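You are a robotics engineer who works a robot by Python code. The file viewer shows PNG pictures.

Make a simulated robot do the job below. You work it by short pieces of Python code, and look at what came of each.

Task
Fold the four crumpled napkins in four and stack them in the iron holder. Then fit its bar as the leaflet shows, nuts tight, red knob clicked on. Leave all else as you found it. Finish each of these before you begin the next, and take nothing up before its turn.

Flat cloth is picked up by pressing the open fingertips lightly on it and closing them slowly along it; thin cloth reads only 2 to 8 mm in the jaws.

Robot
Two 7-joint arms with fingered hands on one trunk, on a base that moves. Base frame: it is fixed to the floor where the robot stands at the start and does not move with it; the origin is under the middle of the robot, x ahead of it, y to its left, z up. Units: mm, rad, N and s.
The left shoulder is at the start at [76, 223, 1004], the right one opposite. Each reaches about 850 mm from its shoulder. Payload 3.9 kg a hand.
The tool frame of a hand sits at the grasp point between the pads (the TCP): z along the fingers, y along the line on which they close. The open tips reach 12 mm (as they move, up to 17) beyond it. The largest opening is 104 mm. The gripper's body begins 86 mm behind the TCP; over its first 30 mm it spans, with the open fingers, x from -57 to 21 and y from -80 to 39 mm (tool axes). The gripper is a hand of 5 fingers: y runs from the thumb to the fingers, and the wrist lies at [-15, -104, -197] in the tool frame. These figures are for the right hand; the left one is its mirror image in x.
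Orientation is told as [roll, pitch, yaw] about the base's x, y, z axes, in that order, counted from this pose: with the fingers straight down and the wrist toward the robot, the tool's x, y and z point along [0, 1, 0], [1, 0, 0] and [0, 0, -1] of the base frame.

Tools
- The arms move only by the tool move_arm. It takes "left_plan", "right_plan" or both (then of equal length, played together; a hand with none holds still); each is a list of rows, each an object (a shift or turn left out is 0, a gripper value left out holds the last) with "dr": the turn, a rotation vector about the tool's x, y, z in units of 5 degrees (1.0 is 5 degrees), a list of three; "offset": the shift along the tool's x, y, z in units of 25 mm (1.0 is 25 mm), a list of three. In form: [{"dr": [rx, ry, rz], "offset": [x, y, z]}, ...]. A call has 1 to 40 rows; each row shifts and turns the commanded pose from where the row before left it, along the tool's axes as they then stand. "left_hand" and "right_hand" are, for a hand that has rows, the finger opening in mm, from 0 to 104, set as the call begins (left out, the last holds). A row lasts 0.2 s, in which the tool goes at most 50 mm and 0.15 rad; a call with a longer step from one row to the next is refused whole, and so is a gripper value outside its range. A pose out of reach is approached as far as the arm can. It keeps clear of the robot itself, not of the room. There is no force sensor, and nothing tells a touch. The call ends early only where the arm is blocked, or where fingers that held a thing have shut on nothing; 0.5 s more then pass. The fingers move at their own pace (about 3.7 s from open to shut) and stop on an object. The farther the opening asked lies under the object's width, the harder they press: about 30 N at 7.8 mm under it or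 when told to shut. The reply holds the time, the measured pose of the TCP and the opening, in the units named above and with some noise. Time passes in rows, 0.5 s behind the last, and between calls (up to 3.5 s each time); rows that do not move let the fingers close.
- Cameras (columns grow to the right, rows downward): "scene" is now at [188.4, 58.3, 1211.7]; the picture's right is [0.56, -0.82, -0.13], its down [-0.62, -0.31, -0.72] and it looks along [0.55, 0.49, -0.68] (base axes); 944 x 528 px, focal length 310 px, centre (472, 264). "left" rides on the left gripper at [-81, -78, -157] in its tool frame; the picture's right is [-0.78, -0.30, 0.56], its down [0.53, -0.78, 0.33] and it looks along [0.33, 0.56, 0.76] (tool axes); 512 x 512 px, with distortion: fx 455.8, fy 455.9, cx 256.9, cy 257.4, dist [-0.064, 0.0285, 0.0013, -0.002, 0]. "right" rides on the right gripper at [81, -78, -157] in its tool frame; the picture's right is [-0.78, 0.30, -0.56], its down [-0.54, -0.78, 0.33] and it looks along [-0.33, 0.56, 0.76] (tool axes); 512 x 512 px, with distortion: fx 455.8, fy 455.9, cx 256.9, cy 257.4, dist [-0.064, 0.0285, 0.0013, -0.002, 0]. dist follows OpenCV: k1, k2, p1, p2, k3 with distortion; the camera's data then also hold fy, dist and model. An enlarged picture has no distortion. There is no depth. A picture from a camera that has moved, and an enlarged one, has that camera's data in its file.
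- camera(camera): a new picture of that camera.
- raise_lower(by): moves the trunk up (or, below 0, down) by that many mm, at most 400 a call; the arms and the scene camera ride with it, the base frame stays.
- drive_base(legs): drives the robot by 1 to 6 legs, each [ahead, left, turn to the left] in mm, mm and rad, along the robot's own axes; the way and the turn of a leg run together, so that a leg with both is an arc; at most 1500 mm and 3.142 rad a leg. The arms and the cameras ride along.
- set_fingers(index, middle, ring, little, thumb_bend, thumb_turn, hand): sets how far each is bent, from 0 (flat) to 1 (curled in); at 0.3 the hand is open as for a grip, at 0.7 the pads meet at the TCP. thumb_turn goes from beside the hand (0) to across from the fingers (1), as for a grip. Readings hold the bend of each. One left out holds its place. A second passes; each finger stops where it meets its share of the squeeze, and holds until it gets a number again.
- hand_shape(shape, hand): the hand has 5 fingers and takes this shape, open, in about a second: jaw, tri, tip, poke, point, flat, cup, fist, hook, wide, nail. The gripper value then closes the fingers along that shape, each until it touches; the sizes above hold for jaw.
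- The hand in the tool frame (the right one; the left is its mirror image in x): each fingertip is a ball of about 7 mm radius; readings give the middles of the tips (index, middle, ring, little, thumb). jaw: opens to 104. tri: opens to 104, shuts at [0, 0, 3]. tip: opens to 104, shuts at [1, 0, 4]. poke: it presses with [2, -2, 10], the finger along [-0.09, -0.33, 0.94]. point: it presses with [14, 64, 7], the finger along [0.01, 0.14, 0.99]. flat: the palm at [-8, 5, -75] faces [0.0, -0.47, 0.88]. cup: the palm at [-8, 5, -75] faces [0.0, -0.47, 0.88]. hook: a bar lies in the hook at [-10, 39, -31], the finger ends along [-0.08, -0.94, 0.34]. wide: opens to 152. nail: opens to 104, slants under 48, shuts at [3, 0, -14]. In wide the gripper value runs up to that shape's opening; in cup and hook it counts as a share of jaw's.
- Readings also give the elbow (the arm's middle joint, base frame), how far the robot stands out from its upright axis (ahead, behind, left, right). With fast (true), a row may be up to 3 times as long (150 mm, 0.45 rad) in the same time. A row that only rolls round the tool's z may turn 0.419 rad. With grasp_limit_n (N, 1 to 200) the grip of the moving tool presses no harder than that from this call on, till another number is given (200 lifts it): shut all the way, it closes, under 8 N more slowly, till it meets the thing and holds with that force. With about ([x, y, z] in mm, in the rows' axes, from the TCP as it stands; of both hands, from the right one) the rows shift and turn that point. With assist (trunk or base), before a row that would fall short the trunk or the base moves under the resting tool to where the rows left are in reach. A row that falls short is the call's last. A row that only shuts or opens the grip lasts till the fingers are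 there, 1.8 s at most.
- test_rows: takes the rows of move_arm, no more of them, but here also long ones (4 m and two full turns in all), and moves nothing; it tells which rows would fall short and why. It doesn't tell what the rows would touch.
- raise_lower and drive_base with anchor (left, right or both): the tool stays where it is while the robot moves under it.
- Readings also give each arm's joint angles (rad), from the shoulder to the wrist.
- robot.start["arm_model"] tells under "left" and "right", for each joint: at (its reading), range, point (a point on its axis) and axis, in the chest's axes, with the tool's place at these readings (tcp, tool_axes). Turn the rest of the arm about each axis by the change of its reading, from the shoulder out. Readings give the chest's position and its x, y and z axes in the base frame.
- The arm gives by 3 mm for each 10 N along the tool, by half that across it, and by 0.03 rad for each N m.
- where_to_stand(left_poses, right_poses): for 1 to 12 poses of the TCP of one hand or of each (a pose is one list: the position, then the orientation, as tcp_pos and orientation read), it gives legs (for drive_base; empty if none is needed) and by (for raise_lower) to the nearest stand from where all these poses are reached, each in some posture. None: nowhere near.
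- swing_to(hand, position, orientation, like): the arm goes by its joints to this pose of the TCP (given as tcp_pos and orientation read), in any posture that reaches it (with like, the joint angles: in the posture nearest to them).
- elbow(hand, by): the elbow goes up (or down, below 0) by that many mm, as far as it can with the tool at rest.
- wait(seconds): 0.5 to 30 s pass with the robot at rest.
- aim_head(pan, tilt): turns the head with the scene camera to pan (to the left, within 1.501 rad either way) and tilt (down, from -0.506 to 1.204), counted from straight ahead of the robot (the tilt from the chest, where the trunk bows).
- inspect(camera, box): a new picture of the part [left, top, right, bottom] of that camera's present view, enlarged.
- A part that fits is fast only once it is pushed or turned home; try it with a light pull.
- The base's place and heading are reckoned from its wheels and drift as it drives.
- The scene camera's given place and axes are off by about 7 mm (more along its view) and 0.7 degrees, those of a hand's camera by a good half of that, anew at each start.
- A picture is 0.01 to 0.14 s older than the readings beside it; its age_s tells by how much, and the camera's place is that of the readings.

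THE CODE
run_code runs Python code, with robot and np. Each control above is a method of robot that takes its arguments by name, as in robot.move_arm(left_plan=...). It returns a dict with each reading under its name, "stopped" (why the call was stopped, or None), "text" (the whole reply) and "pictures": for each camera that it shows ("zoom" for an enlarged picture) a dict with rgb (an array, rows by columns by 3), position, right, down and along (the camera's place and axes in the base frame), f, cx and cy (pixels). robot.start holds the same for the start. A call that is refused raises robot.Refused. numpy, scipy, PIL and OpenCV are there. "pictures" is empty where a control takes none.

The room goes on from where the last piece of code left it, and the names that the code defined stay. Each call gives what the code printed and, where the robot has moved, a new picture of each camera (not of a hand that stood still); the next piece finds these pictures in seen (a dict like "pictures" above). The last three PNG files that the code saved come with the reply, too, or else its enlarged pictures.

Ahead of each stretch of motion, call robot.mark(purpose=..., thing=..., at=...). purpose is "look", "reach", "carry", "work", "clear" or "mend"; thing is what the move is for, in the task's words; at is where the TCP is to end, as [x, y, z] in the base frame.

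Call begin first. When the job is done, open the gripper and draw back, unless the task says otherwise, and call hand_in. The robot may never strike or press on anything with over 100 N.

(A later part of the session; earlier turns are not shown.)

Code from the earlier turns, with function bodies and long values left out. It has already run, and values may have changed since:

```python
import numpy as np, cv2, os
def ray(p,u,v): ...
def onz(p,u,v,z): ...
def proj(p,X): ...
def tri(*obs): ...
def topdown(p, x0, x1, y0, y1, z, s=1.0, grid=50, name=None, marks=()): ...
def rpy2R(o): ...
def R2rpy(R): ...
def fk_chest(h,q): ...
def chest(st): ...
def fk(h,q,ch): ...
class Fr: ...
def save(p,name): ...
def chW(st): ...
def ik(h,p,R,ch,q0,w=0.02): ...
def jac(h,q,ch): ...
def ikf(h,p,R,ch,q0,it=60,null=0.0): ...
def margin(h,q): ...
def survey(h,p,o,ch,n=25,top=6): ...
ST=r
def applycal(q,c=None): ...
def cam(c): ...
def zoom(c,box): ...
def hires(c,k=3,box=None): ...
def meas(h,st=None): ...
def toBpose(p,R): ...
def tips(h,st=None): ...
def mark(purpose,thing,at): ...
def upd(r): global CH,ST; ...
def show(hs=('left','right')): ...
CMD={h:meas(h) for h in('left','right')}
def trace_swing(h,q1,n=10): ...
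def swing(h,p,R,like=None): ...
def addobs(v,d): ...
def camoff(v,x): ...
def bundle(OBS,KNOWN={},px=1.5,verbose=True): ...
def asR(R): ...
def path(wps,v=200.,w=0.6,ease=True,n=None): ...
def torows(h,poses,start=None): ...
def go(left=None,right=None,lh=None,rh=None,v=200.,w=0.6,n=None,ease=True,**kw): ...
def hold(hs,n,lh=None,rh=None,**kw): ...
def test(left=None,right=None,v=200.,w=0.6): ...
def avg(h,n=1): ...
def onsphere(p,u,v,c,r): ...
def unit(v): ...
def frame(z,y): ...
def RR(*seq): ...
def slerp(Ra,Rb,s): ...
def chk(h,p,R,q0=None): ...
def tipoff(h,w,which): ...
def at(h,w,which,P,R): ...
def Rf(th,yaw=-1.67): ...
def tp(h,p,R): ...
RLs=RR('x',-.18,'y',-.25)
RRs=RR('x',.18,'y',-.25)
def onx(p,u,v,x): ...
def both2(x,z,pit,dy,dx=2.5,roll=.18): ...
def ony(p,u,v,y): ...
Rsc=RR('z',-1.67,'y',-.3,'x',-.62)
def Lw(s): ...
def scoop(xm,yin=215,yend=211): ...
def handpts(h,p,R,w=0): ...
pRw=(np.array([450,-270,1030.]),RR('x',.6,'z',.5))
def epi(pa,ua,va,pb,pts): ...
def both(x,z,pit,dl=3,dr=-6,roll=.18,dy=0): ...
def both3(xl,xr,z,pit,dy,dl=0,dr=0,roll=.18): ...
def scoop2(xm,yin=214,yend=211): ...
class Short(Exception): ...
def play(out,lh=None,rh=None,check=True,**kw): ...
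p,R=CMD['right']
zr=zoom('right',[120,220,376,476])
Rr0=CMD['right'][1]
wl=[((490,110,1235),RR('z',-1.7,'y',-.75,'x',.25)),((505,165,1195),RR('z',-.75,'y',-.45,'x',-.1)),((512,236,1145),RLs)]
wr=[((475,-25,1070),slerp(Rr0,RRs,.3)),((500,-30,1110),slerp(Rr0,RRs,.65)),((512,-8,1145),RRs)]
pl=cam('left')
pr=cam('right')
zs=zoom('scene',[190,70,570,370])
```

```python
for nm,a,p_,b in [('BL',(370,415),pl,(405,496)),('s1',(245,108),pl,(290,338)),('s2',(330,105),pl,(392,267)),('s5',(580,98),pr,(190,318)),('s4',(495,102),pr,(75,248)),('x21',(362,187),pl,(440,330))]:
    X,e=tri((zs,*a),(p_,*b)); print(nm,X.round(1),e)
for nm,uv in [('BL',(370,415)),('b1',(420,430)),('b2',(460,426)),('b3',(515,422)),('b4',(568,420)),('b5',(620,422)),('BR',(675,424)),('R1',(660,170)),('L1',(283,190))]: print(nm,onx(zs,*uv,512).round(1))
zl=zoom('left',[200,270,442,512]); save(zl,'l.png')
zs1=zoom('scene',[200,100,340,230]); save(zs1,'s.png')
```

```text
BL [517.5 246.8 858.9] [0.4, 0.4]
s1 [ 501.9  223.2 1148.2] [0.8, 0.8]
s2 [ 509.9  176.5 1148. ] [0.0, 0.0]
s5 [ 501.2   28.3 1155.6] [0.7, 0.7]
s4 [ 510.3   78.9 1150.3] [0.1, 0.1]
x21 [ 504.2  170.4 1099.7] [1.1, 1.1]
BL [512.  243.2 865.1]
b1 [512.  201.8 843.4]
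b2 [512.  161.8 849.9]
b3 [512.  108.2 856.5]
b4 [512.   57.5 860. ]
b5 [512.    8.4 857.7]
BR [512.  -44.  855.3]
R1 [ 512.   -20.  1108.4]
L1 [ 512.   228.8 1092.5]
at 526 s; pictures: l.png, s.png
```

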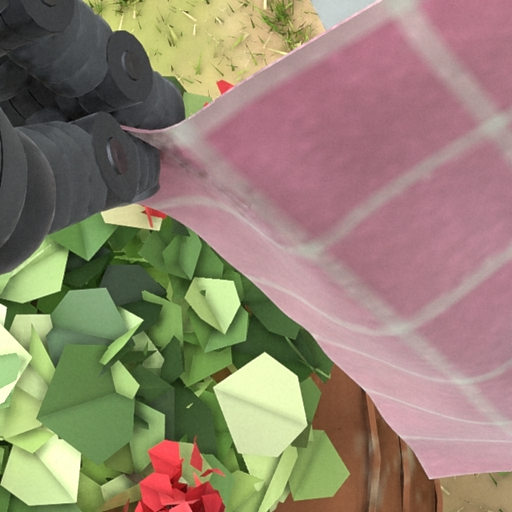

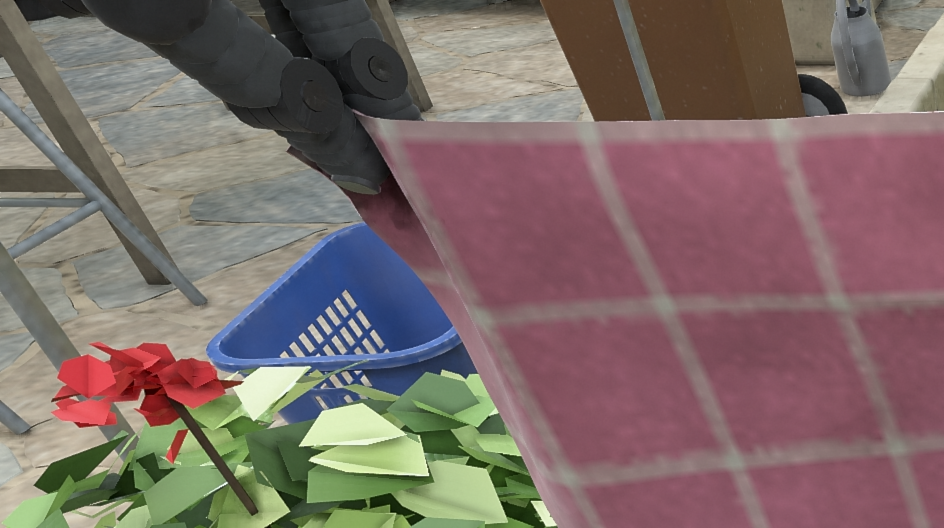

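```python
CMD['left']=(CMD['left'][0]+[-.5,3.3,-.3],CMD['left'][1]); CMD['right']=(CMD['right'][0]+[-2.3,2,0],CMD['right'][1])
yl,yr=192.,-53.
def B_(x,z,pit,dy): return both(x,z,pit,dl=6,dr=-5,dy=dy)
W=[B_(514,1094,-.22,34),B_(532,1070,-.2,30),B_(584,1060,-.2,12),B_(657,1005,-.22,6),B_(736,938,-.3,6)]
wl=[w[0] for w in W]; wr=[w[1] for w in W]
mark('work','pink napkin',wl[-1][0])
go(left=wl,right=wr,v=[100,70,80,110,110])
show()
zs=zoom('scene',[300,160,580,360]); save(zs,'s.png')
topdown(zs,480,800,-130,280,802,2,50,'t.png');
```

```text
left p [736.6 196.9 943.3] rpy [-0.176 -0.302  0.001] err [ 0.6 -1.1 -0.7] [ 0.004 -0.002  0.002] w 0.0 q [ 1.88  0.68 -1.62  1.34  1.1  -0.8   0.91] elb [ 325.  414. 1080.]
right p [737.5 -47.1 933.2] rpy [ 0.183 -0.304  0.001] err [ 1.5 -0.1  0.2] [ 0.003 -0.004  0.002] w 0.0 q [ 2.03  0.33 -1.92  1.26  1.07 -0.76  1.31] elb [ 365. -312. 1126.]
at 531 s; pictures: scene, right, left, s.png, t.png
```

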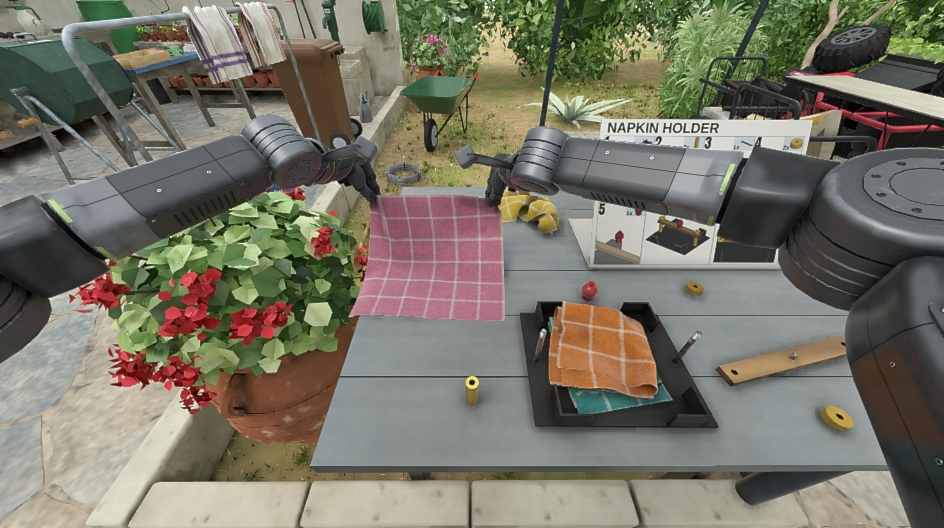

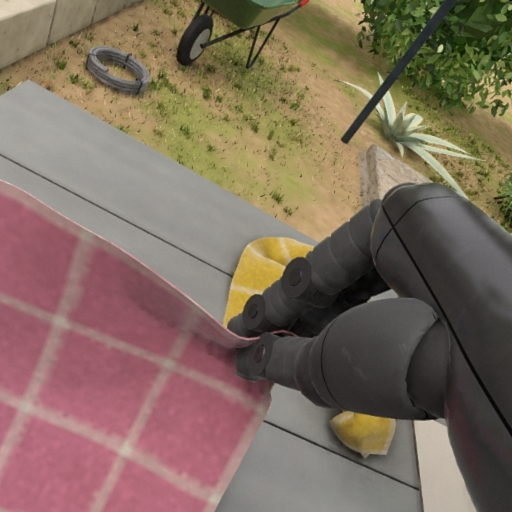

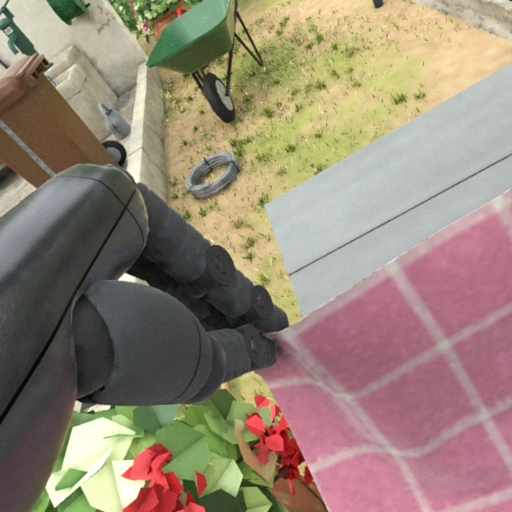

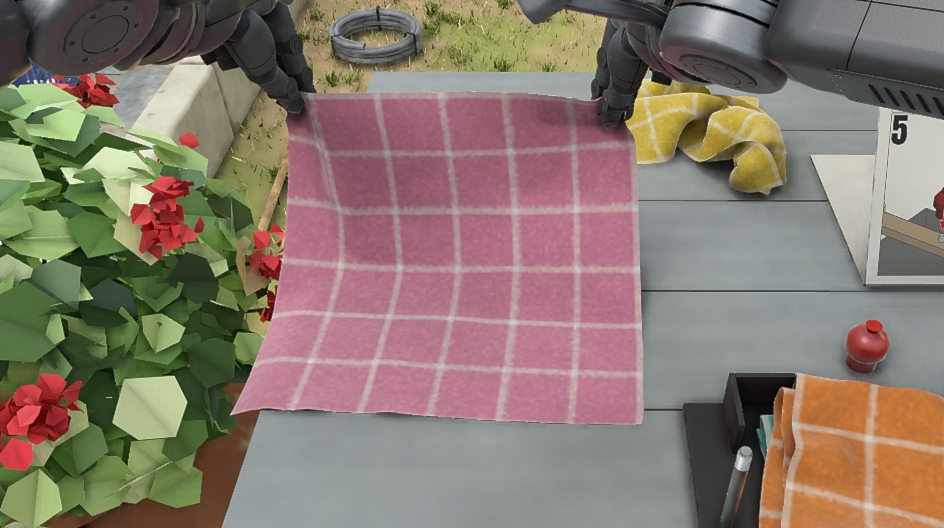

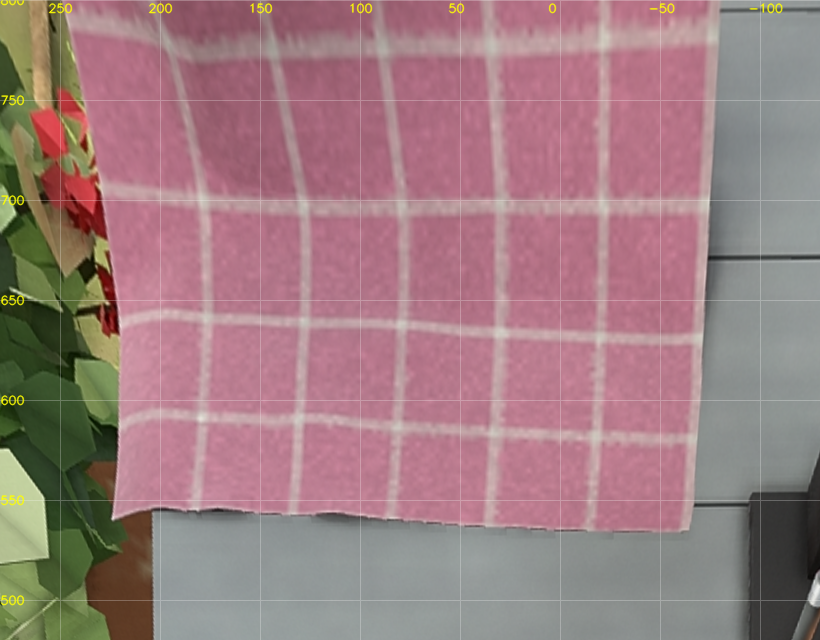

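```python
W=[both3(668,662,918,-.36,6,3,-4),both3(608,604,870,-.42,5,2,-3),both3(568,563,823,-.42,5)]
wl=[w[0] for w in W]; wr=[w[1] for w in W]
mark('work','pink napkin',wl[-1][0])
go(left=wl,right=wr,v=100)
zs=zoom('scene',[300,220,560,380]); save(zs,'s.png')
topdown(zs,480,760,-130,280,808,2,50,'t.png');
```

```text
at 534 s; pictures: scene, right, left, s.png, t.png
```

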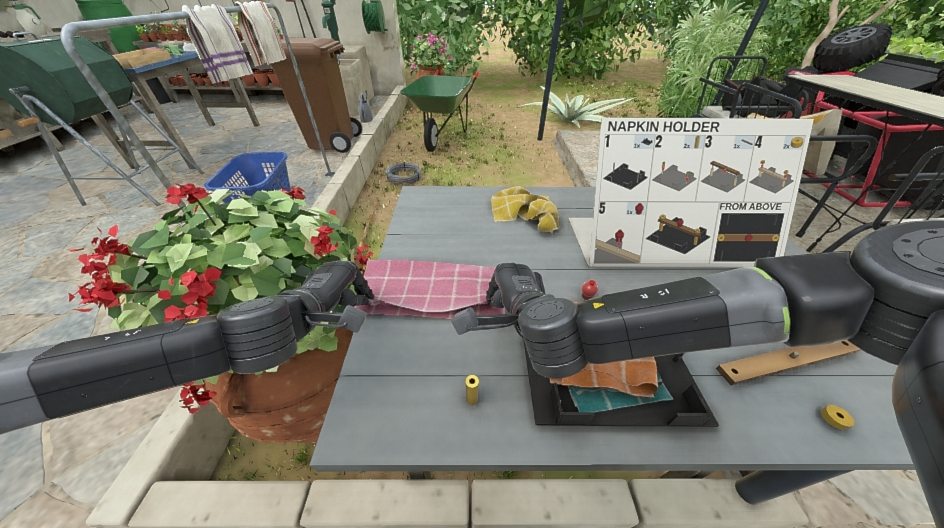

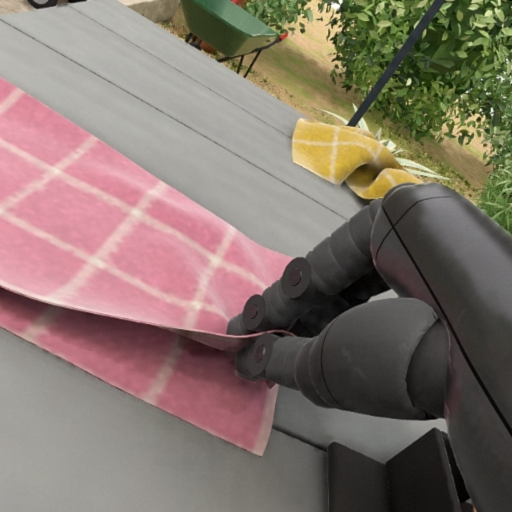

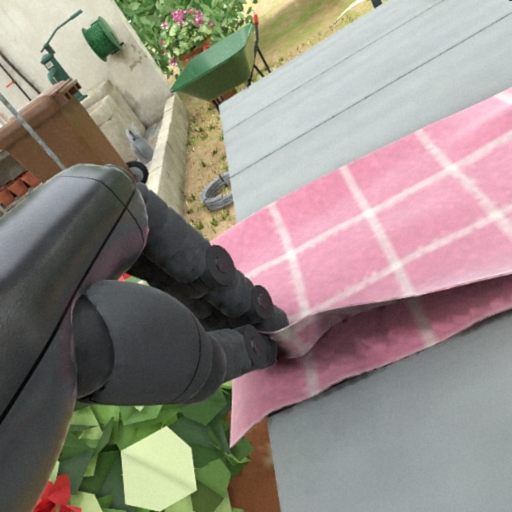

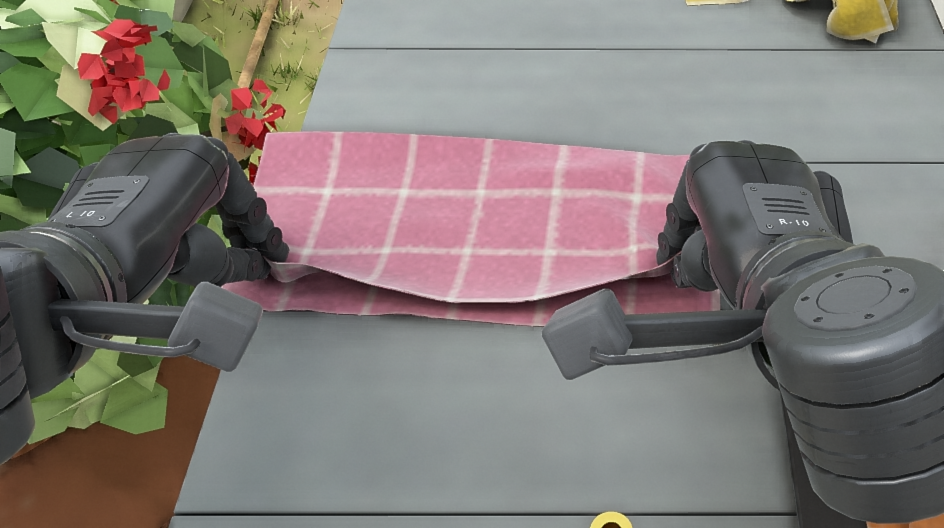

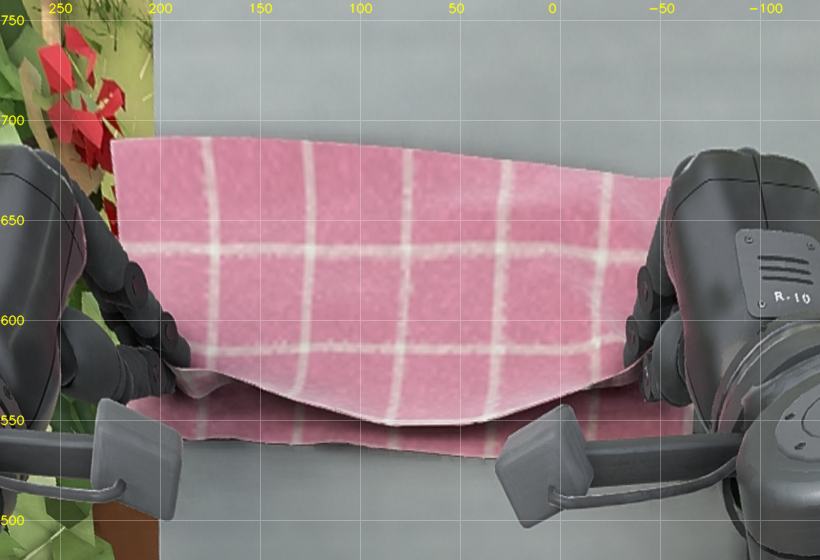

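```python
mark('clear','pink napkin',(608,232,836))
hold(['left','right'],1,lh=22,rh=22)
pl_,Rl_=CMD['left']; pr_,Rr_=CMD['right']
xm=613
ps=at('left',49,'t',(xm,257,815),Rsc)
go(left=[(pl_+[-12,4,26],Rl_),((570,245,885),slerp(Rl_,Rsc,.3))],right=[(pr_+[-12,-4,26],Rr_),((520,-130,965),RR('x',.4,'y',-.2,'z',.2))],v=[90,200])
go(left=[ps],right=[pRw],lh=49,rh=44,v=200)
show()
zs=zoom('scene',[300,220,560,380]); save(zs,'s.png')
topdown(zs,480,760,-130,280,805,2,50,'t.png');
zl=zoom('left',[260,220,480,440]); save(zl,'l.png')
```

```text
left p [608.7 229.9 835. ] rpy [ 0.367 -0.586 -1.683] err [-0.3 -2.  -0.6] [ 0.001 -0.002  0.003] w 47.9 q [ 1.86  0.82 -2.2   1.08  0.22  1.14  0.9 ] elb [ 295.  452. 1059.]
right p [ 452.2 -271.4 1029.7] rpy [ 0.606 -0.005  0.506] err [ 2.2 -1.4 -0.3] [ 0.008 -0.001  0.006] w 43.9 q [ 2.38  1.31 -1.88  1.74  2.35 -1.19  0.09] elb [ 146. -534. 1100.]
at 541 s; pictures: scene, right, left, s.png, t.png, l.png
```

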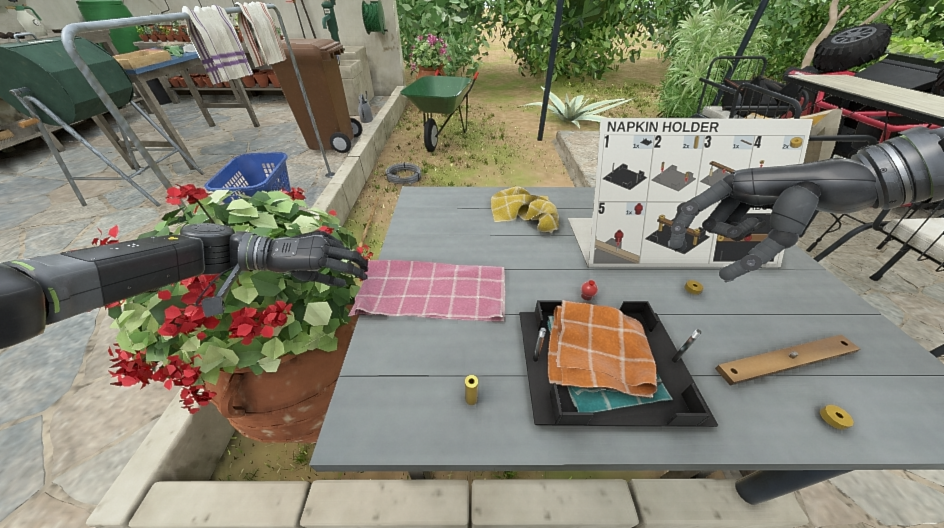

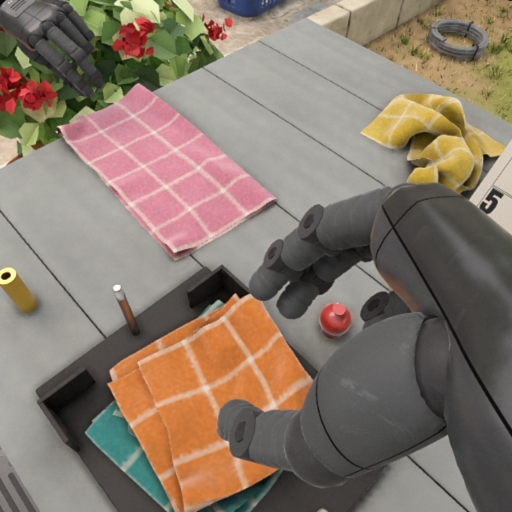

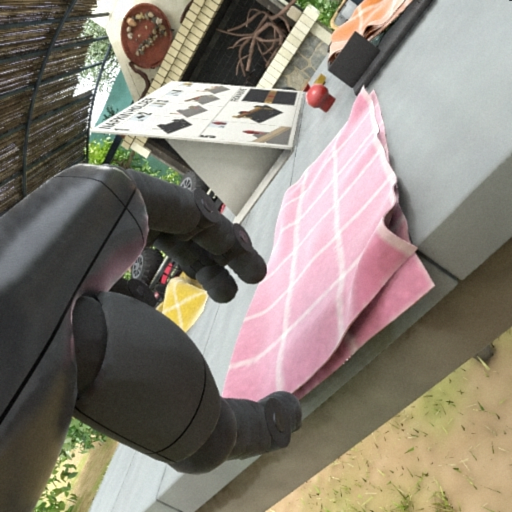

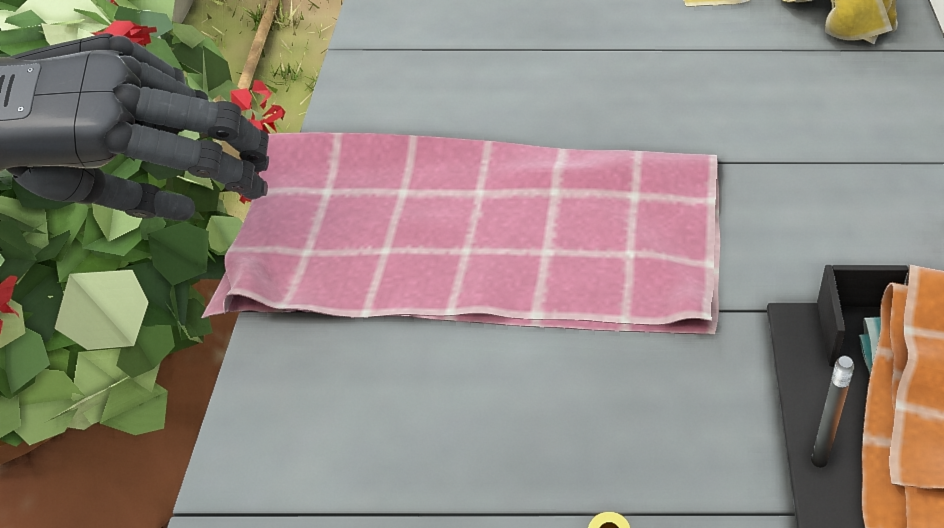

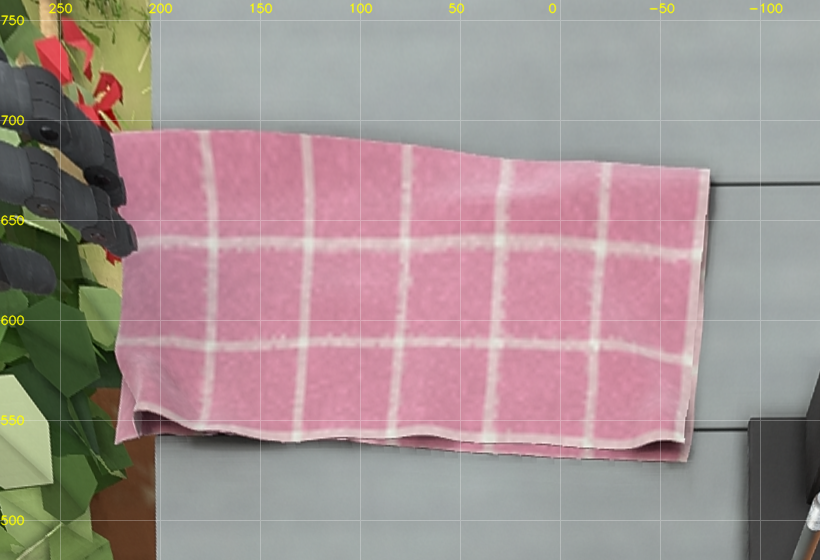

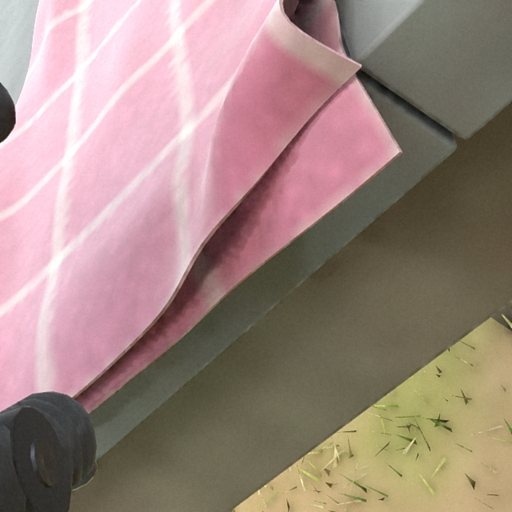

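```python
CMD['left']=(CMD['left'][0]+[0,-1.8,-.3],CMD['left'][1]); CMD['right']=(CMD['right'][0]+[.8,-2,-.6],CMD['right'][1])
x=612
wl=[at('left',49,'t',(xm,245,778),Rsc),at('left',49,'t',(xm,214,778),Rsc),((x,208,820),Rsc),((x,236,826),Rsc),((x,205,882),Rf(-.3)),((x,128,902),Rf(.1)),((x,48,875),Rf(.48)),((x,-20,831),Rf(.75)),((x-4,-46,880),Rf(.5))]
test(left=wl)
q=None
for p,R in wl: q=chk('left',p,R,q)
qn=chk('left',CMD['left'][0],Rsc,[1.1,.85,-.8,1.2,2.35,-1.25,-1.7]); trace_swing('left',qn)
for uv in [(402,152),(215,305),(90,412)]:
    print(uv,[ony(zl,*uv,y).round() for y in (215,220,225)])
```

```text
18 rows: every row is in reach
left fingertips at the last pose, as now bent (base frame): [[659.0, 747.0, 858.0], [676.0, 746.0, 863.0], [674.0, 751.0, 935.0], [682.0, 748.0, 944.0], [663.0, 802.0, 892.0]]
left [609. 220. 799.] [ 1.45  0.84 -1.53  1.02 -0.28  1.14  1.1 ] e 0.0 0.000 m 0.86 elb [284. 452. 977.] wr [575. 417. 898.]
left [609. 189. 799.] [ 1.36  0.81 -1.36  1.09 -0.43  1.08  1.19] e 0.0 0.000 m 0.93 elb [284. 446. 959.] wr [575. 386. 898.]
left [612 208 820] [ 1.36  0.83 -1.28  1.07 -0.49  1.15  1.25] e 0.0 0.000 m 0.86 elb [281. 450. 961.] wr [578. 405. 920.]
left [612 236 826] [ 1.35  0.84 -1.23  1.01 -0.51  1.23  1.24] e 0.0 0.000 m 0.77 elb [278. 454. 962.] wr [578. 433. 926.]
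left [612 205 882] [ 1.61  0.83 -1.35  1.2  -0.81  1.17  1.61] e 0.0 0.000 m 0.84 elb [ 294.  451. 1016.] wr [ 584.  365. 1035.]
left [612 128 902] [ 1.82  0.63 -1.51  1.34 -1.21  1.17  2.02] e 0.0 0.000 m 0.84 elb [ 337.  398. 1068.] wr [ 577.  217. 1104.]
left [612  48 875] [ 1.88  0.28 -1.63  1.24 -1.5   1.29  2.28] e 0.0 0.000 m 0.68 elb [ 379.  292. 1087.] wr [ 569.   56. 1094.]
left [612 -20 831] [ 1.81 -0.08 -1.7   0.94 -1.68  1.42  2.31] e 0.0 0.000 m 0.32 elb [ 385.  174. 1062.] wr [ 563.  -70. 1043.]
left [608 -46 880] [ 1.88  0.   -1.61  1.01 -1.53  1.33  2.32] e 0.0 0.000 m 0.41 elb [ 386.  202. 1086.] wr [ 564.  -42. 1099.]
left [609. 230. 835.] [ 1.03  0.63 -0.39  1.06  1.97 -1.48 -1.62] e 0.0 0.000 m 0.53 elb [277. 408. 883.] wr [575. 427. 935.]
  0.0 [608. 228. 837.] wr [572. 425. 937.] elb [ 296.  450. 1060.]
  0.1 [686. 209. 876.] wr [583. 398. 939.] elb [ 302.  444. 1043.]
  0.2 [747. 220. 908.] wr [591. 376. 943.] elb [ 307.  438. 1027.]
  0.3 [788. 248. 918.] wr [597. 360. 947.] elb [ 309.  433. 1009.]
  0.4 [807. 279. 904.] wr [600. 350. 952.] elb [310. 428. 992.]
  0.5 [804. 298. 872.] wr [602. 347. 955.] elb [309. 424. 974.]
  0.6 [782. 299. 836.] wr [602. 351. 957.] elb [307. 420. 955.]
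  0.7 [748. 284. 809.] wr [599. 362. 957.] elb [302. 416. 937.]
  0.8 [705. 260. 799.] wr [595. 378. 954.] elb [296. 413. 919.]
  0.9 [658. 239. 809.] wr [587. 401. 947.] elb [287. 410. 901.]
  1.0 [609. 230. 835.] wr [575. 427. 935.] elb [277. 408. 883.]
(402, 152) [array([551., 215., 788.]), array([549., 220., 791.]), array([547., 225., 795.])]
(215, 305) [array([599., 215., 790.]), array([596., 220., 793.]), array([593., 225., 796.])]
(90, 412) [array([641., 215., 791.]), array([636., 220., 794.]), array([631., 225., 797.])]
at 541 s; pictures: scene
```

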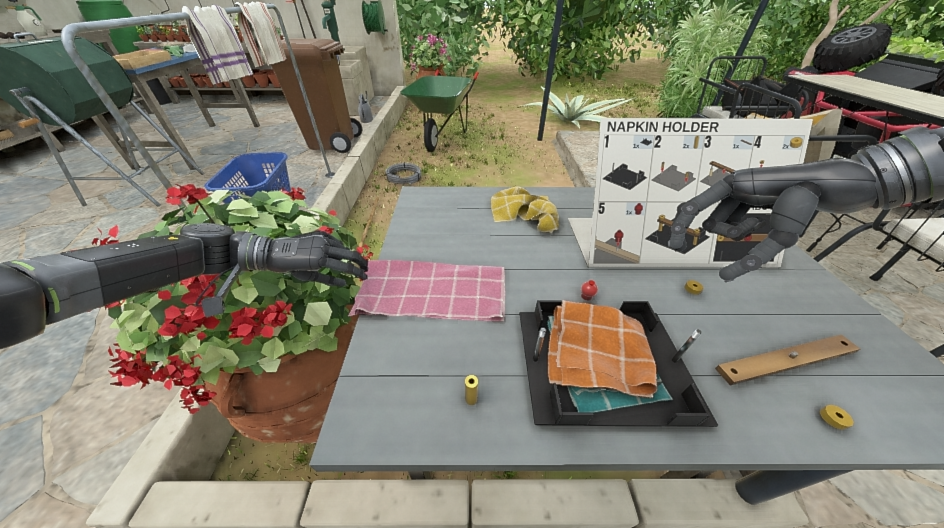

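```python
xm=615
mark('reach','pink napkin',at('left',0,'t',(xm,210,813),Rsc)[0])
go(left=[at('left',49,'t',(xm,250,783),Rsc),at('left',49,'t',(xm,234,777.5),Rsc)],v=70)
scoop2(xm,213.5,210)
zl=zoom('left',[180,220,436,476]); save(zl,'l.png')
zs=zoom('scene',[300,235,420,340]); save(zs,'s.png')
```

```text
0.0 [[605.6 199.9 813.8]
 [623.5 199.6 819.5]
 [616.5 210.4 809.3]]
at 546 s; pictures: scene, left, l0.png, l.png, s.png
```

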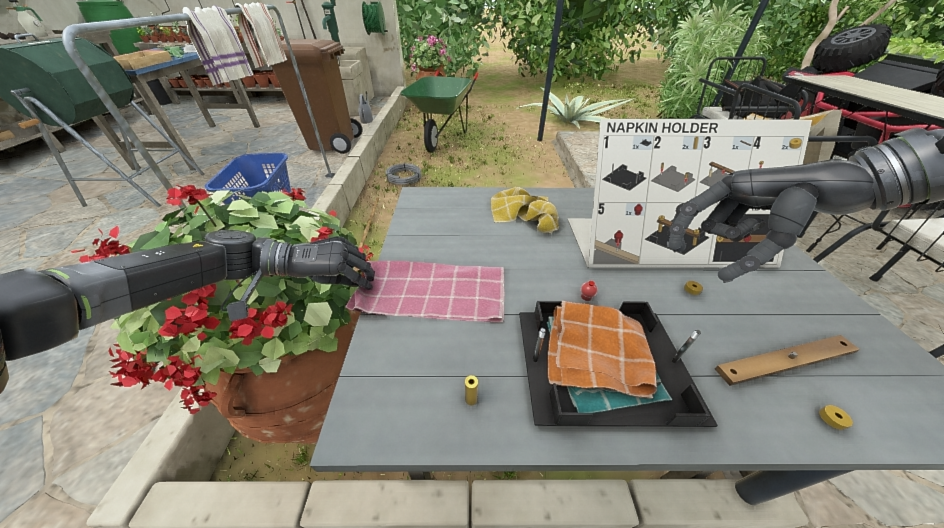

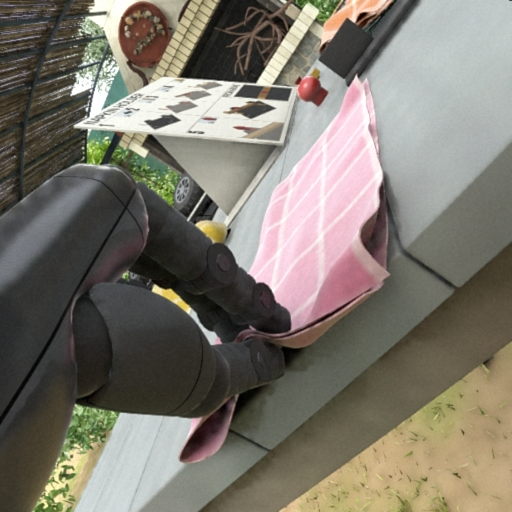

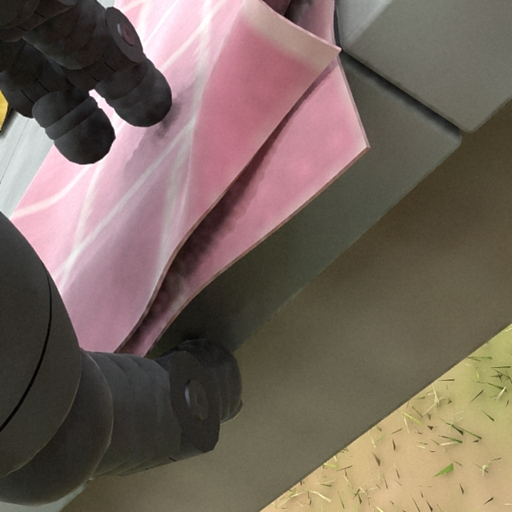

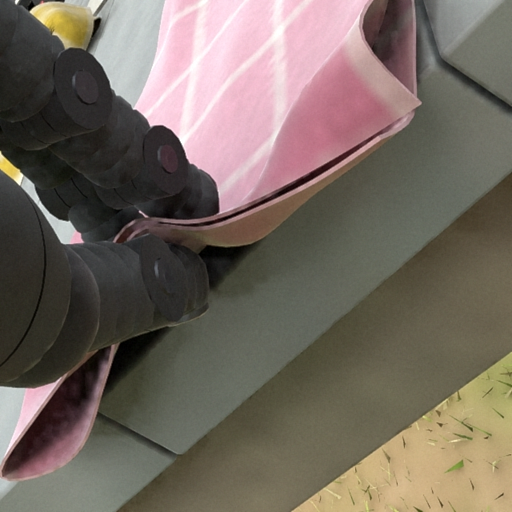

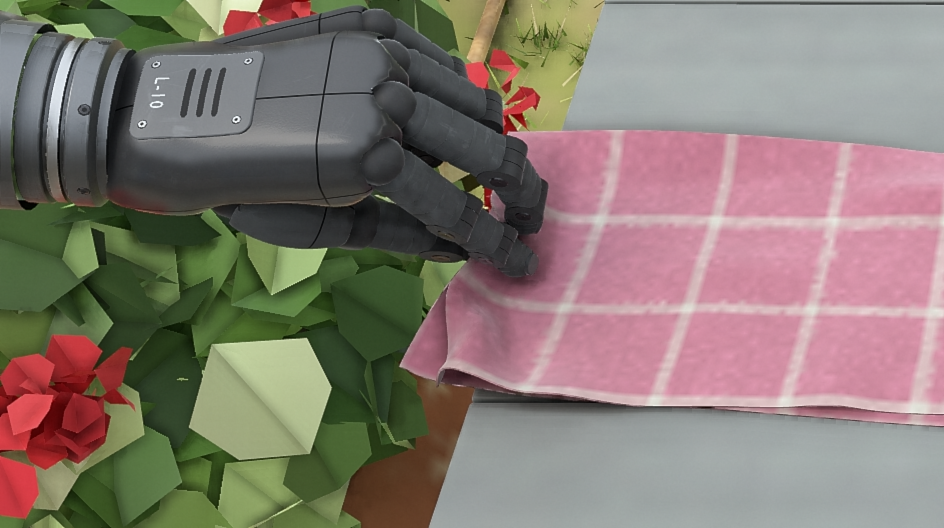

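```python
qs=[1.6,.1,-1.2,1.05,1.6,-1.2,-.65]
for x_ in [615,580,550]:
    for b,a in [(-.3,-.25),(-.45,-.25),(-.15,-.25),(-.3,-.4)]:
        print(x_,b,a,end=' '); chk('right',(x_,208,815),RR('z',1.571,'y',b,'x',a),qs)
for b in [.15,.3,.45]:
    chk('right',(386,-222,1000),RR('x',-b,'y',.34),[2.3,1.,-1.6,2.1,1.8,-1.7,1.2]); chk('right',(510,-222,865),RR('x',-b,'y',.5,'z',-.45),[2.,.8,-1.7,1.7,1.5,-1.6,1.5])
```

```text
615 -0.3 -0.25 right [615 208 815] [ 1.67 -0.4  -1.31  0.3   1.39 -1.13 -0.94] e 69.9 0.098 m 0.00 elb [ 354.  -79. 1026.] wr [ 599.   99. 1026.]
615 -0.45 -0.25 right [615 208 815] [ 1.63 -0.37 -1.4   0.61  1.27 -1.05 -0.78] e 0.0 0.000 m 0.03 elb [ 357.  -87. 1014.] wr [ 543.  152. 1019.]
615 -0.15 -0.25 right [615 208 815] [ 1.64 -0.36 -1.27  0.43  1.39 -1.24 -0.83] e 50.3 0.061 m 0.04 elb [ 359.  -90. 1018.] wr [ 588.  108. 1026.]
615 -0.3 -0.4 right [615 208 815] [ 1.74 -0.4  -1.24  0.03  1.3  -1.17 -1.12] e 182.9 0.193 m 0.00 elb [ 355.  -80. 1048.] wr [ 637.   30. 1042.]
580 -0.3 -0.25 right [580 208 815] [ 1.64 -0.36 -1.41  0.67  1.36 -1.14 -0.69] e 0.0 0.000 m 0.04 elb [ 359.  -91. 1017.] wr [ 536.  155. 1028.]
580 -0.45 -0.25 right [580 208 815] [ 1.62 -0.28 -1.44  0.89  1.2  -1.08 -0.58] e 0.0 0.000 m 0.13 elb [ 368. -116. 1008.] wr [ 508.  152. 1019.]
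580 -0.15 -0.25 right [580 208 815] [ 1.68 -0.4  -1.32  0.31  1.48 -1.23 -0.87] e 68.6 0.100 m 0.00 elb [ 354.  -79. 1029.] wr [ 598.  101. 1030.]
580 -0.3 -0.4 right [580 208 815] [ 1.68 -0.4  -1.42  0.42  1.34 -1.24 -0.79] e 77.9 0.114 m 0.00 elb [ 354.  -79. 1029.] wr [ 576.  128. 1031.]
550 -0.3 -0.25 right [550 208 815] [ 1.64 -0.28 -1.44  0.9   1.32 -1.16 -0.53] e 0.0 0.000 m 0.12 elb [ 368. -115. 1013.] wr [ 506.  155. 1028.]
550 -0.45 -0.25 right [550 208 815] [ 1.62 -0.23 -1.47  1.07  1.15 -1.12 -0.44] e 0.0 0.000 m 0.17 elb [ 373. -132. 1006.] wr [ 478.  152. 1019.]
550 -0.15 -0.25 right [550 208 815] [ 1.65 -0.36 -1.4   0.67  1.46 -1.22 -0.64] e 0.0 0.000 m 0.04 elb [ 359.  -90. 1019.] wr [ 535.  156. 1032.]
550 -0.3 -0.4 right [550 208 815] [ 1.67 -0.4  -1.47  0.69  1.33 -1.26 -0.61] e 11.3 0.017 m 0.00 elb [ 354.  -79. 1025.] wr [ 513.  179. 1033.]
right [ 386 -222 1000] [ 2.34  0.94 -1.63  2.12  1.75 -1.74  1.09] e 0.0 0.000 m 0.26 elb [ 234. -479. 1158.] wr [ 353. -207. 1221.]
right [ 510 -222  865] [ 1.96  0.74 -1.74  1.63  1.55 -1.62  1.25] e 0.0 0.000 m 0.39 elb [ 311. -430. 1095.] wr [ 519. -210. 1088.]
right [ 386 -222 1000] [ 2.4   0.85 -1.71  2.13  1.73 -1.78  1.06] e 0.0 0.000 m 0.23 elb [ 245. -459. 1182.] wr [ 352. -178. 1217.]
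right [ 510 -222  865] [ 2.01  0.64 -1.83  1.58  1.56 -1.67  1.18] e 0.0 0.000 m 0.33 elb [ 326. -406. 1109.] wr [ 530. -183. 1084.]
right [ 386 -222 1000] [ 2.46  0.76 -1.8   2.13  1.71 -1.8   1.04] e 0.0 0.000 m 0.20 elb [ 253. -437. 1204.] wr [ 349. -150. 1208.]
right [ 510 -222  865] [ 2.04  0.55 -1.91  1.52  1.57 -1.72  1.11] e 0.0 0.000 m 0.29 elb [ 340. -380. 1120.] wr [ 538. -155. 1077.]
at 546 s; pictures: none, as the robot has not moved
```

```python
for x_,yaw,b,a in [(605,1.5,-.45,-.22),(605,1.4,-.4,-.22),(590,1.45,-.35,-.22),(605,1.45,-.55,-.25)]:
    R=RR('z',yaw,'y',b,'x',a); print(x_,yaw,b,a,end=' '); chk('right',(x_,212,815),R,qs)
    test(right=[((560,0,980),slerp(CMD['right'][1],R,.6)),((x_-10,205,870),R),((x_,214,812),R)])
```

```text
605 1.5 -0.45 -0.22 right [605 212 815] [ 1.61 -0.3  -1.42  0.78  1.19 -1.01 -0.58] e 0.0 0.000 m 0.10 elb [ 365. -108. 1006.] wr [ 526.  149. 1015.]
16 rows: every row is in reach
right fingertips at the last pose, as now bent (base frame): [[603.0, 1056.0, 802.0], [618.0, 1060.0, 810.0], [609.0, 1034.0, 876.0], [616.0, 1036.0, 886.0], [617.0, 1001.0, 817.0]]
605 1.4 -0.4 -0.22 right [605 212 815] [ 1.61 -0.3  -1.43  0.79  1.16 -1.01 -0.46] e 0.0 0.000 m 0.10 elb [ 365. -109. 1006.] wr [ 525.  149. 1014.]
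16 rows: every row is in reach
right fingertips at the last pose, as now bent (base frame): [[605.0, 1057.0, 803.0], [621.0, 1059.0, 810.0], [611.0, 1032.0, 876.0], [619.0, 1033.0, 886.0], [614.0, 1000.0, 816.0]]
590 1.45 -0.35 -0.22 right [590 212 815] [ 1.62 -0.3  -1.42  0.79  1.24 -1.05 -0.5 ] e 0.0 0.000 m 0.10 elb [ 365. -108. 1009.] wr [ 524.  150. 1020.]
16 rows: every row is in reach
right fingertips at the last pose, as now bent (base frame): [[588.0, 1054.0, 803.0], [605.0, 1056.0, 809.0], [600.0, 1031.0, 876.0], [608.0, 1032.0, 886.0], [601.0, 997.0, 817.0]]
605 1.45 -0.55 -0.25 right [605 212 815] [ 1.59 -0.27 -1.45  0.92  1.01 -1.   -0.44] e 0.0 0.000 m 0.13 elb [ 368. -119.  998.] wr [ 504.  152. 1005.]
17 rows: every row is in reach
right fingertips at the last pose, as now bent (base frame): [[604.0, 1057.0, 801.0], [619.0, 1060.0, 811.0], [602.0, 1033.0, 876.0], [608.0, 1035.0, 887.0], [616.0, 1000.0, 818.0]]
at 546 s; pictures: scene
```

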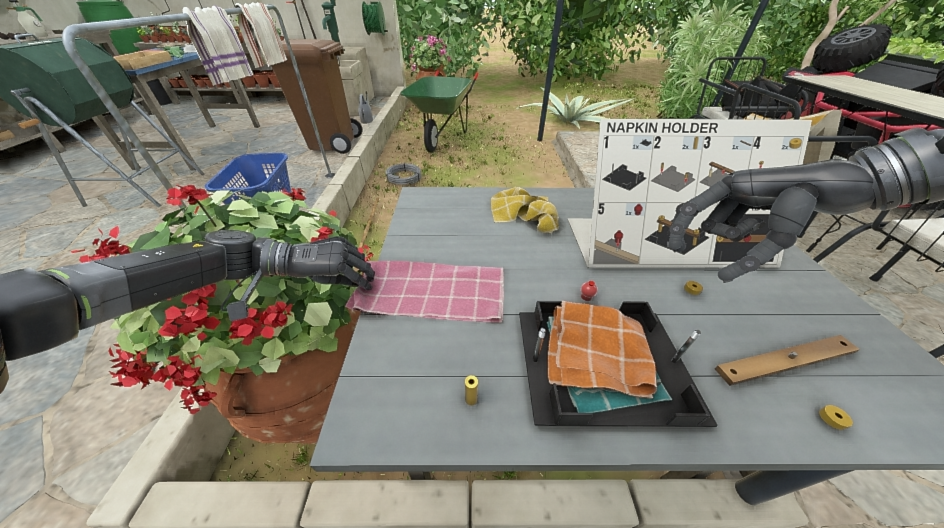

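```python
wl=[((604,262,850),Rsc),((596,311,890),Rf(-.55))]
mark('work','pink napkin',wl[-1][0])
go(left=wl,v=85)
show(['left'])
zs=zoom('scene',[240,210,500,370]); save(zs,'s.png')
topdown(zs,480,760,0,380,805,2,50,'t.png');
```

```text
left p [596.1 310.6 889.4] rpy [ 0.297 -0.546 -1.665] err [ 0.1 -0.4 -0.6] [0.004 0.002 0.003] w 0.0 q [ 1.92  0.9  -2.12  0.92  0.03  1.39  1.09] elb [ 276.  469. 1072.]
at 548 s; pictures: scene, left, s.png, t.png
```

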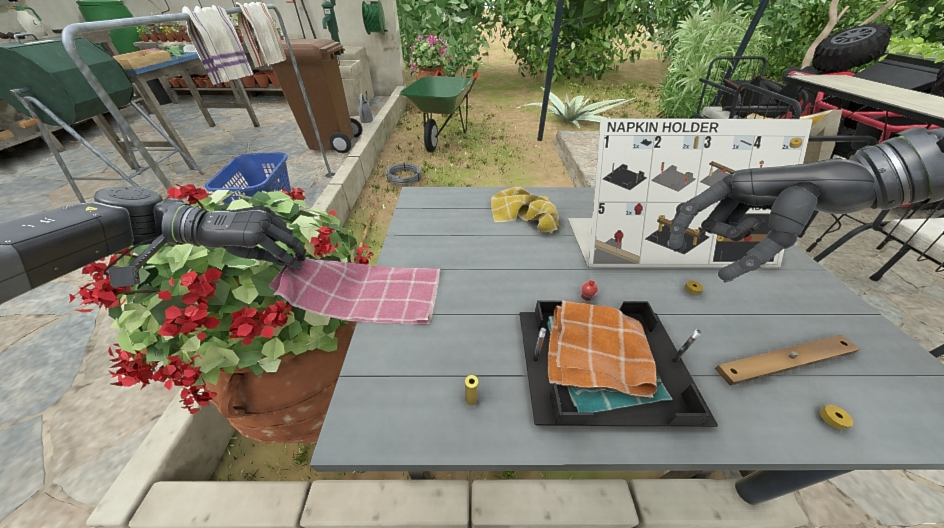

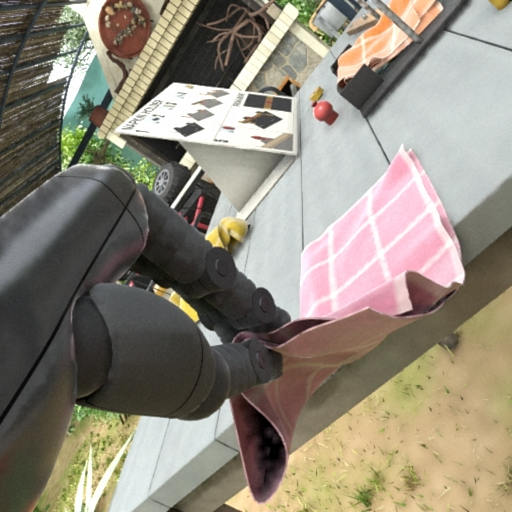

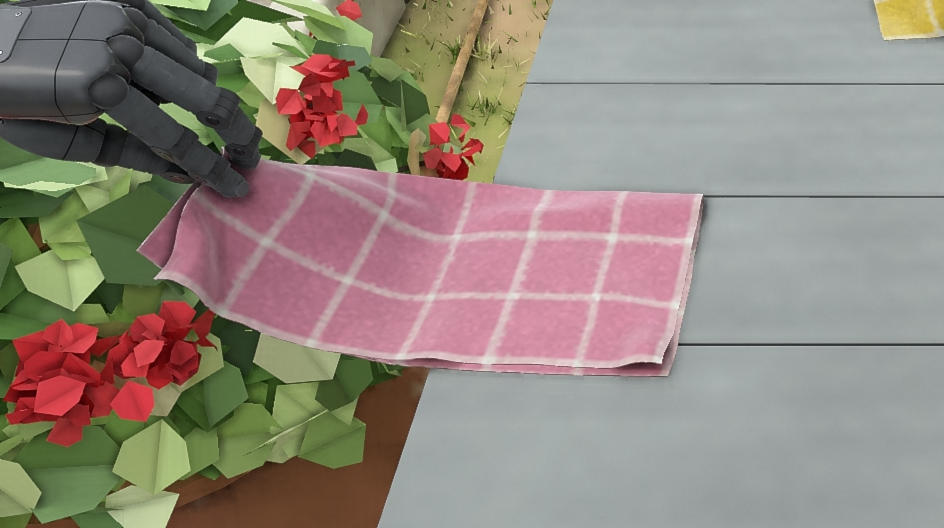

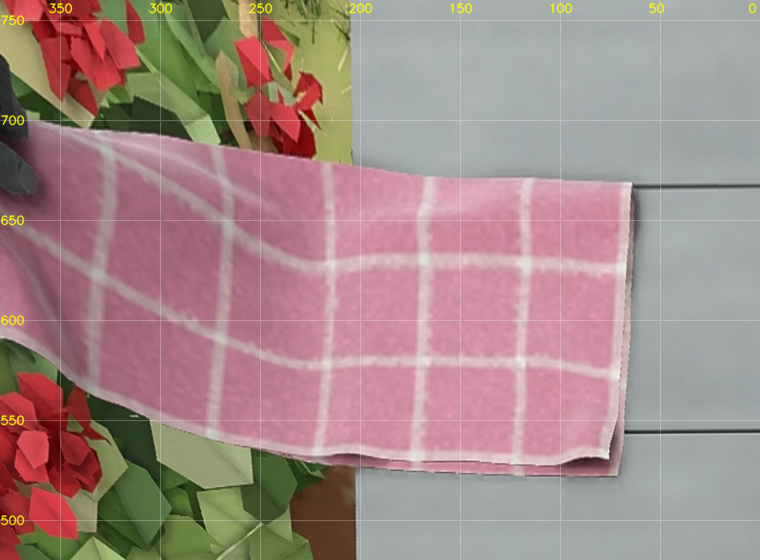

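```python
x=597
wl=[((596,322,890),Rf(-.55)),((x,285,915),Rf(-.3)),((x,222,917),Rf(.08)),((x,150,880),Rf(.48)),((x,93,831),Rf(.75))]
mark('work','pink napkin',wl[-1][0])
go(left=wl,v=[45,100,110,110,100],w=.6)
show(['left'])
zs=zoom('scene',[280,220,520,370]); save(zs,'s.png')
topdown(zs,480,760,0,300,805,2.4,50,'t.png');
```

```text
left p [598.   93.  830.8] rpy [ 0.297  0.749 -1.672] err [ 1.  -0.  -0.2] [-0.001  0.002 -0.   ] w 0.0 q [ 2.1   0.18 -2.16  1.34 -1.33  1.1   2.34] elb [ 368.  265. 1150.]
at 552 s; pictures: scene, left, s.png, t.png
```

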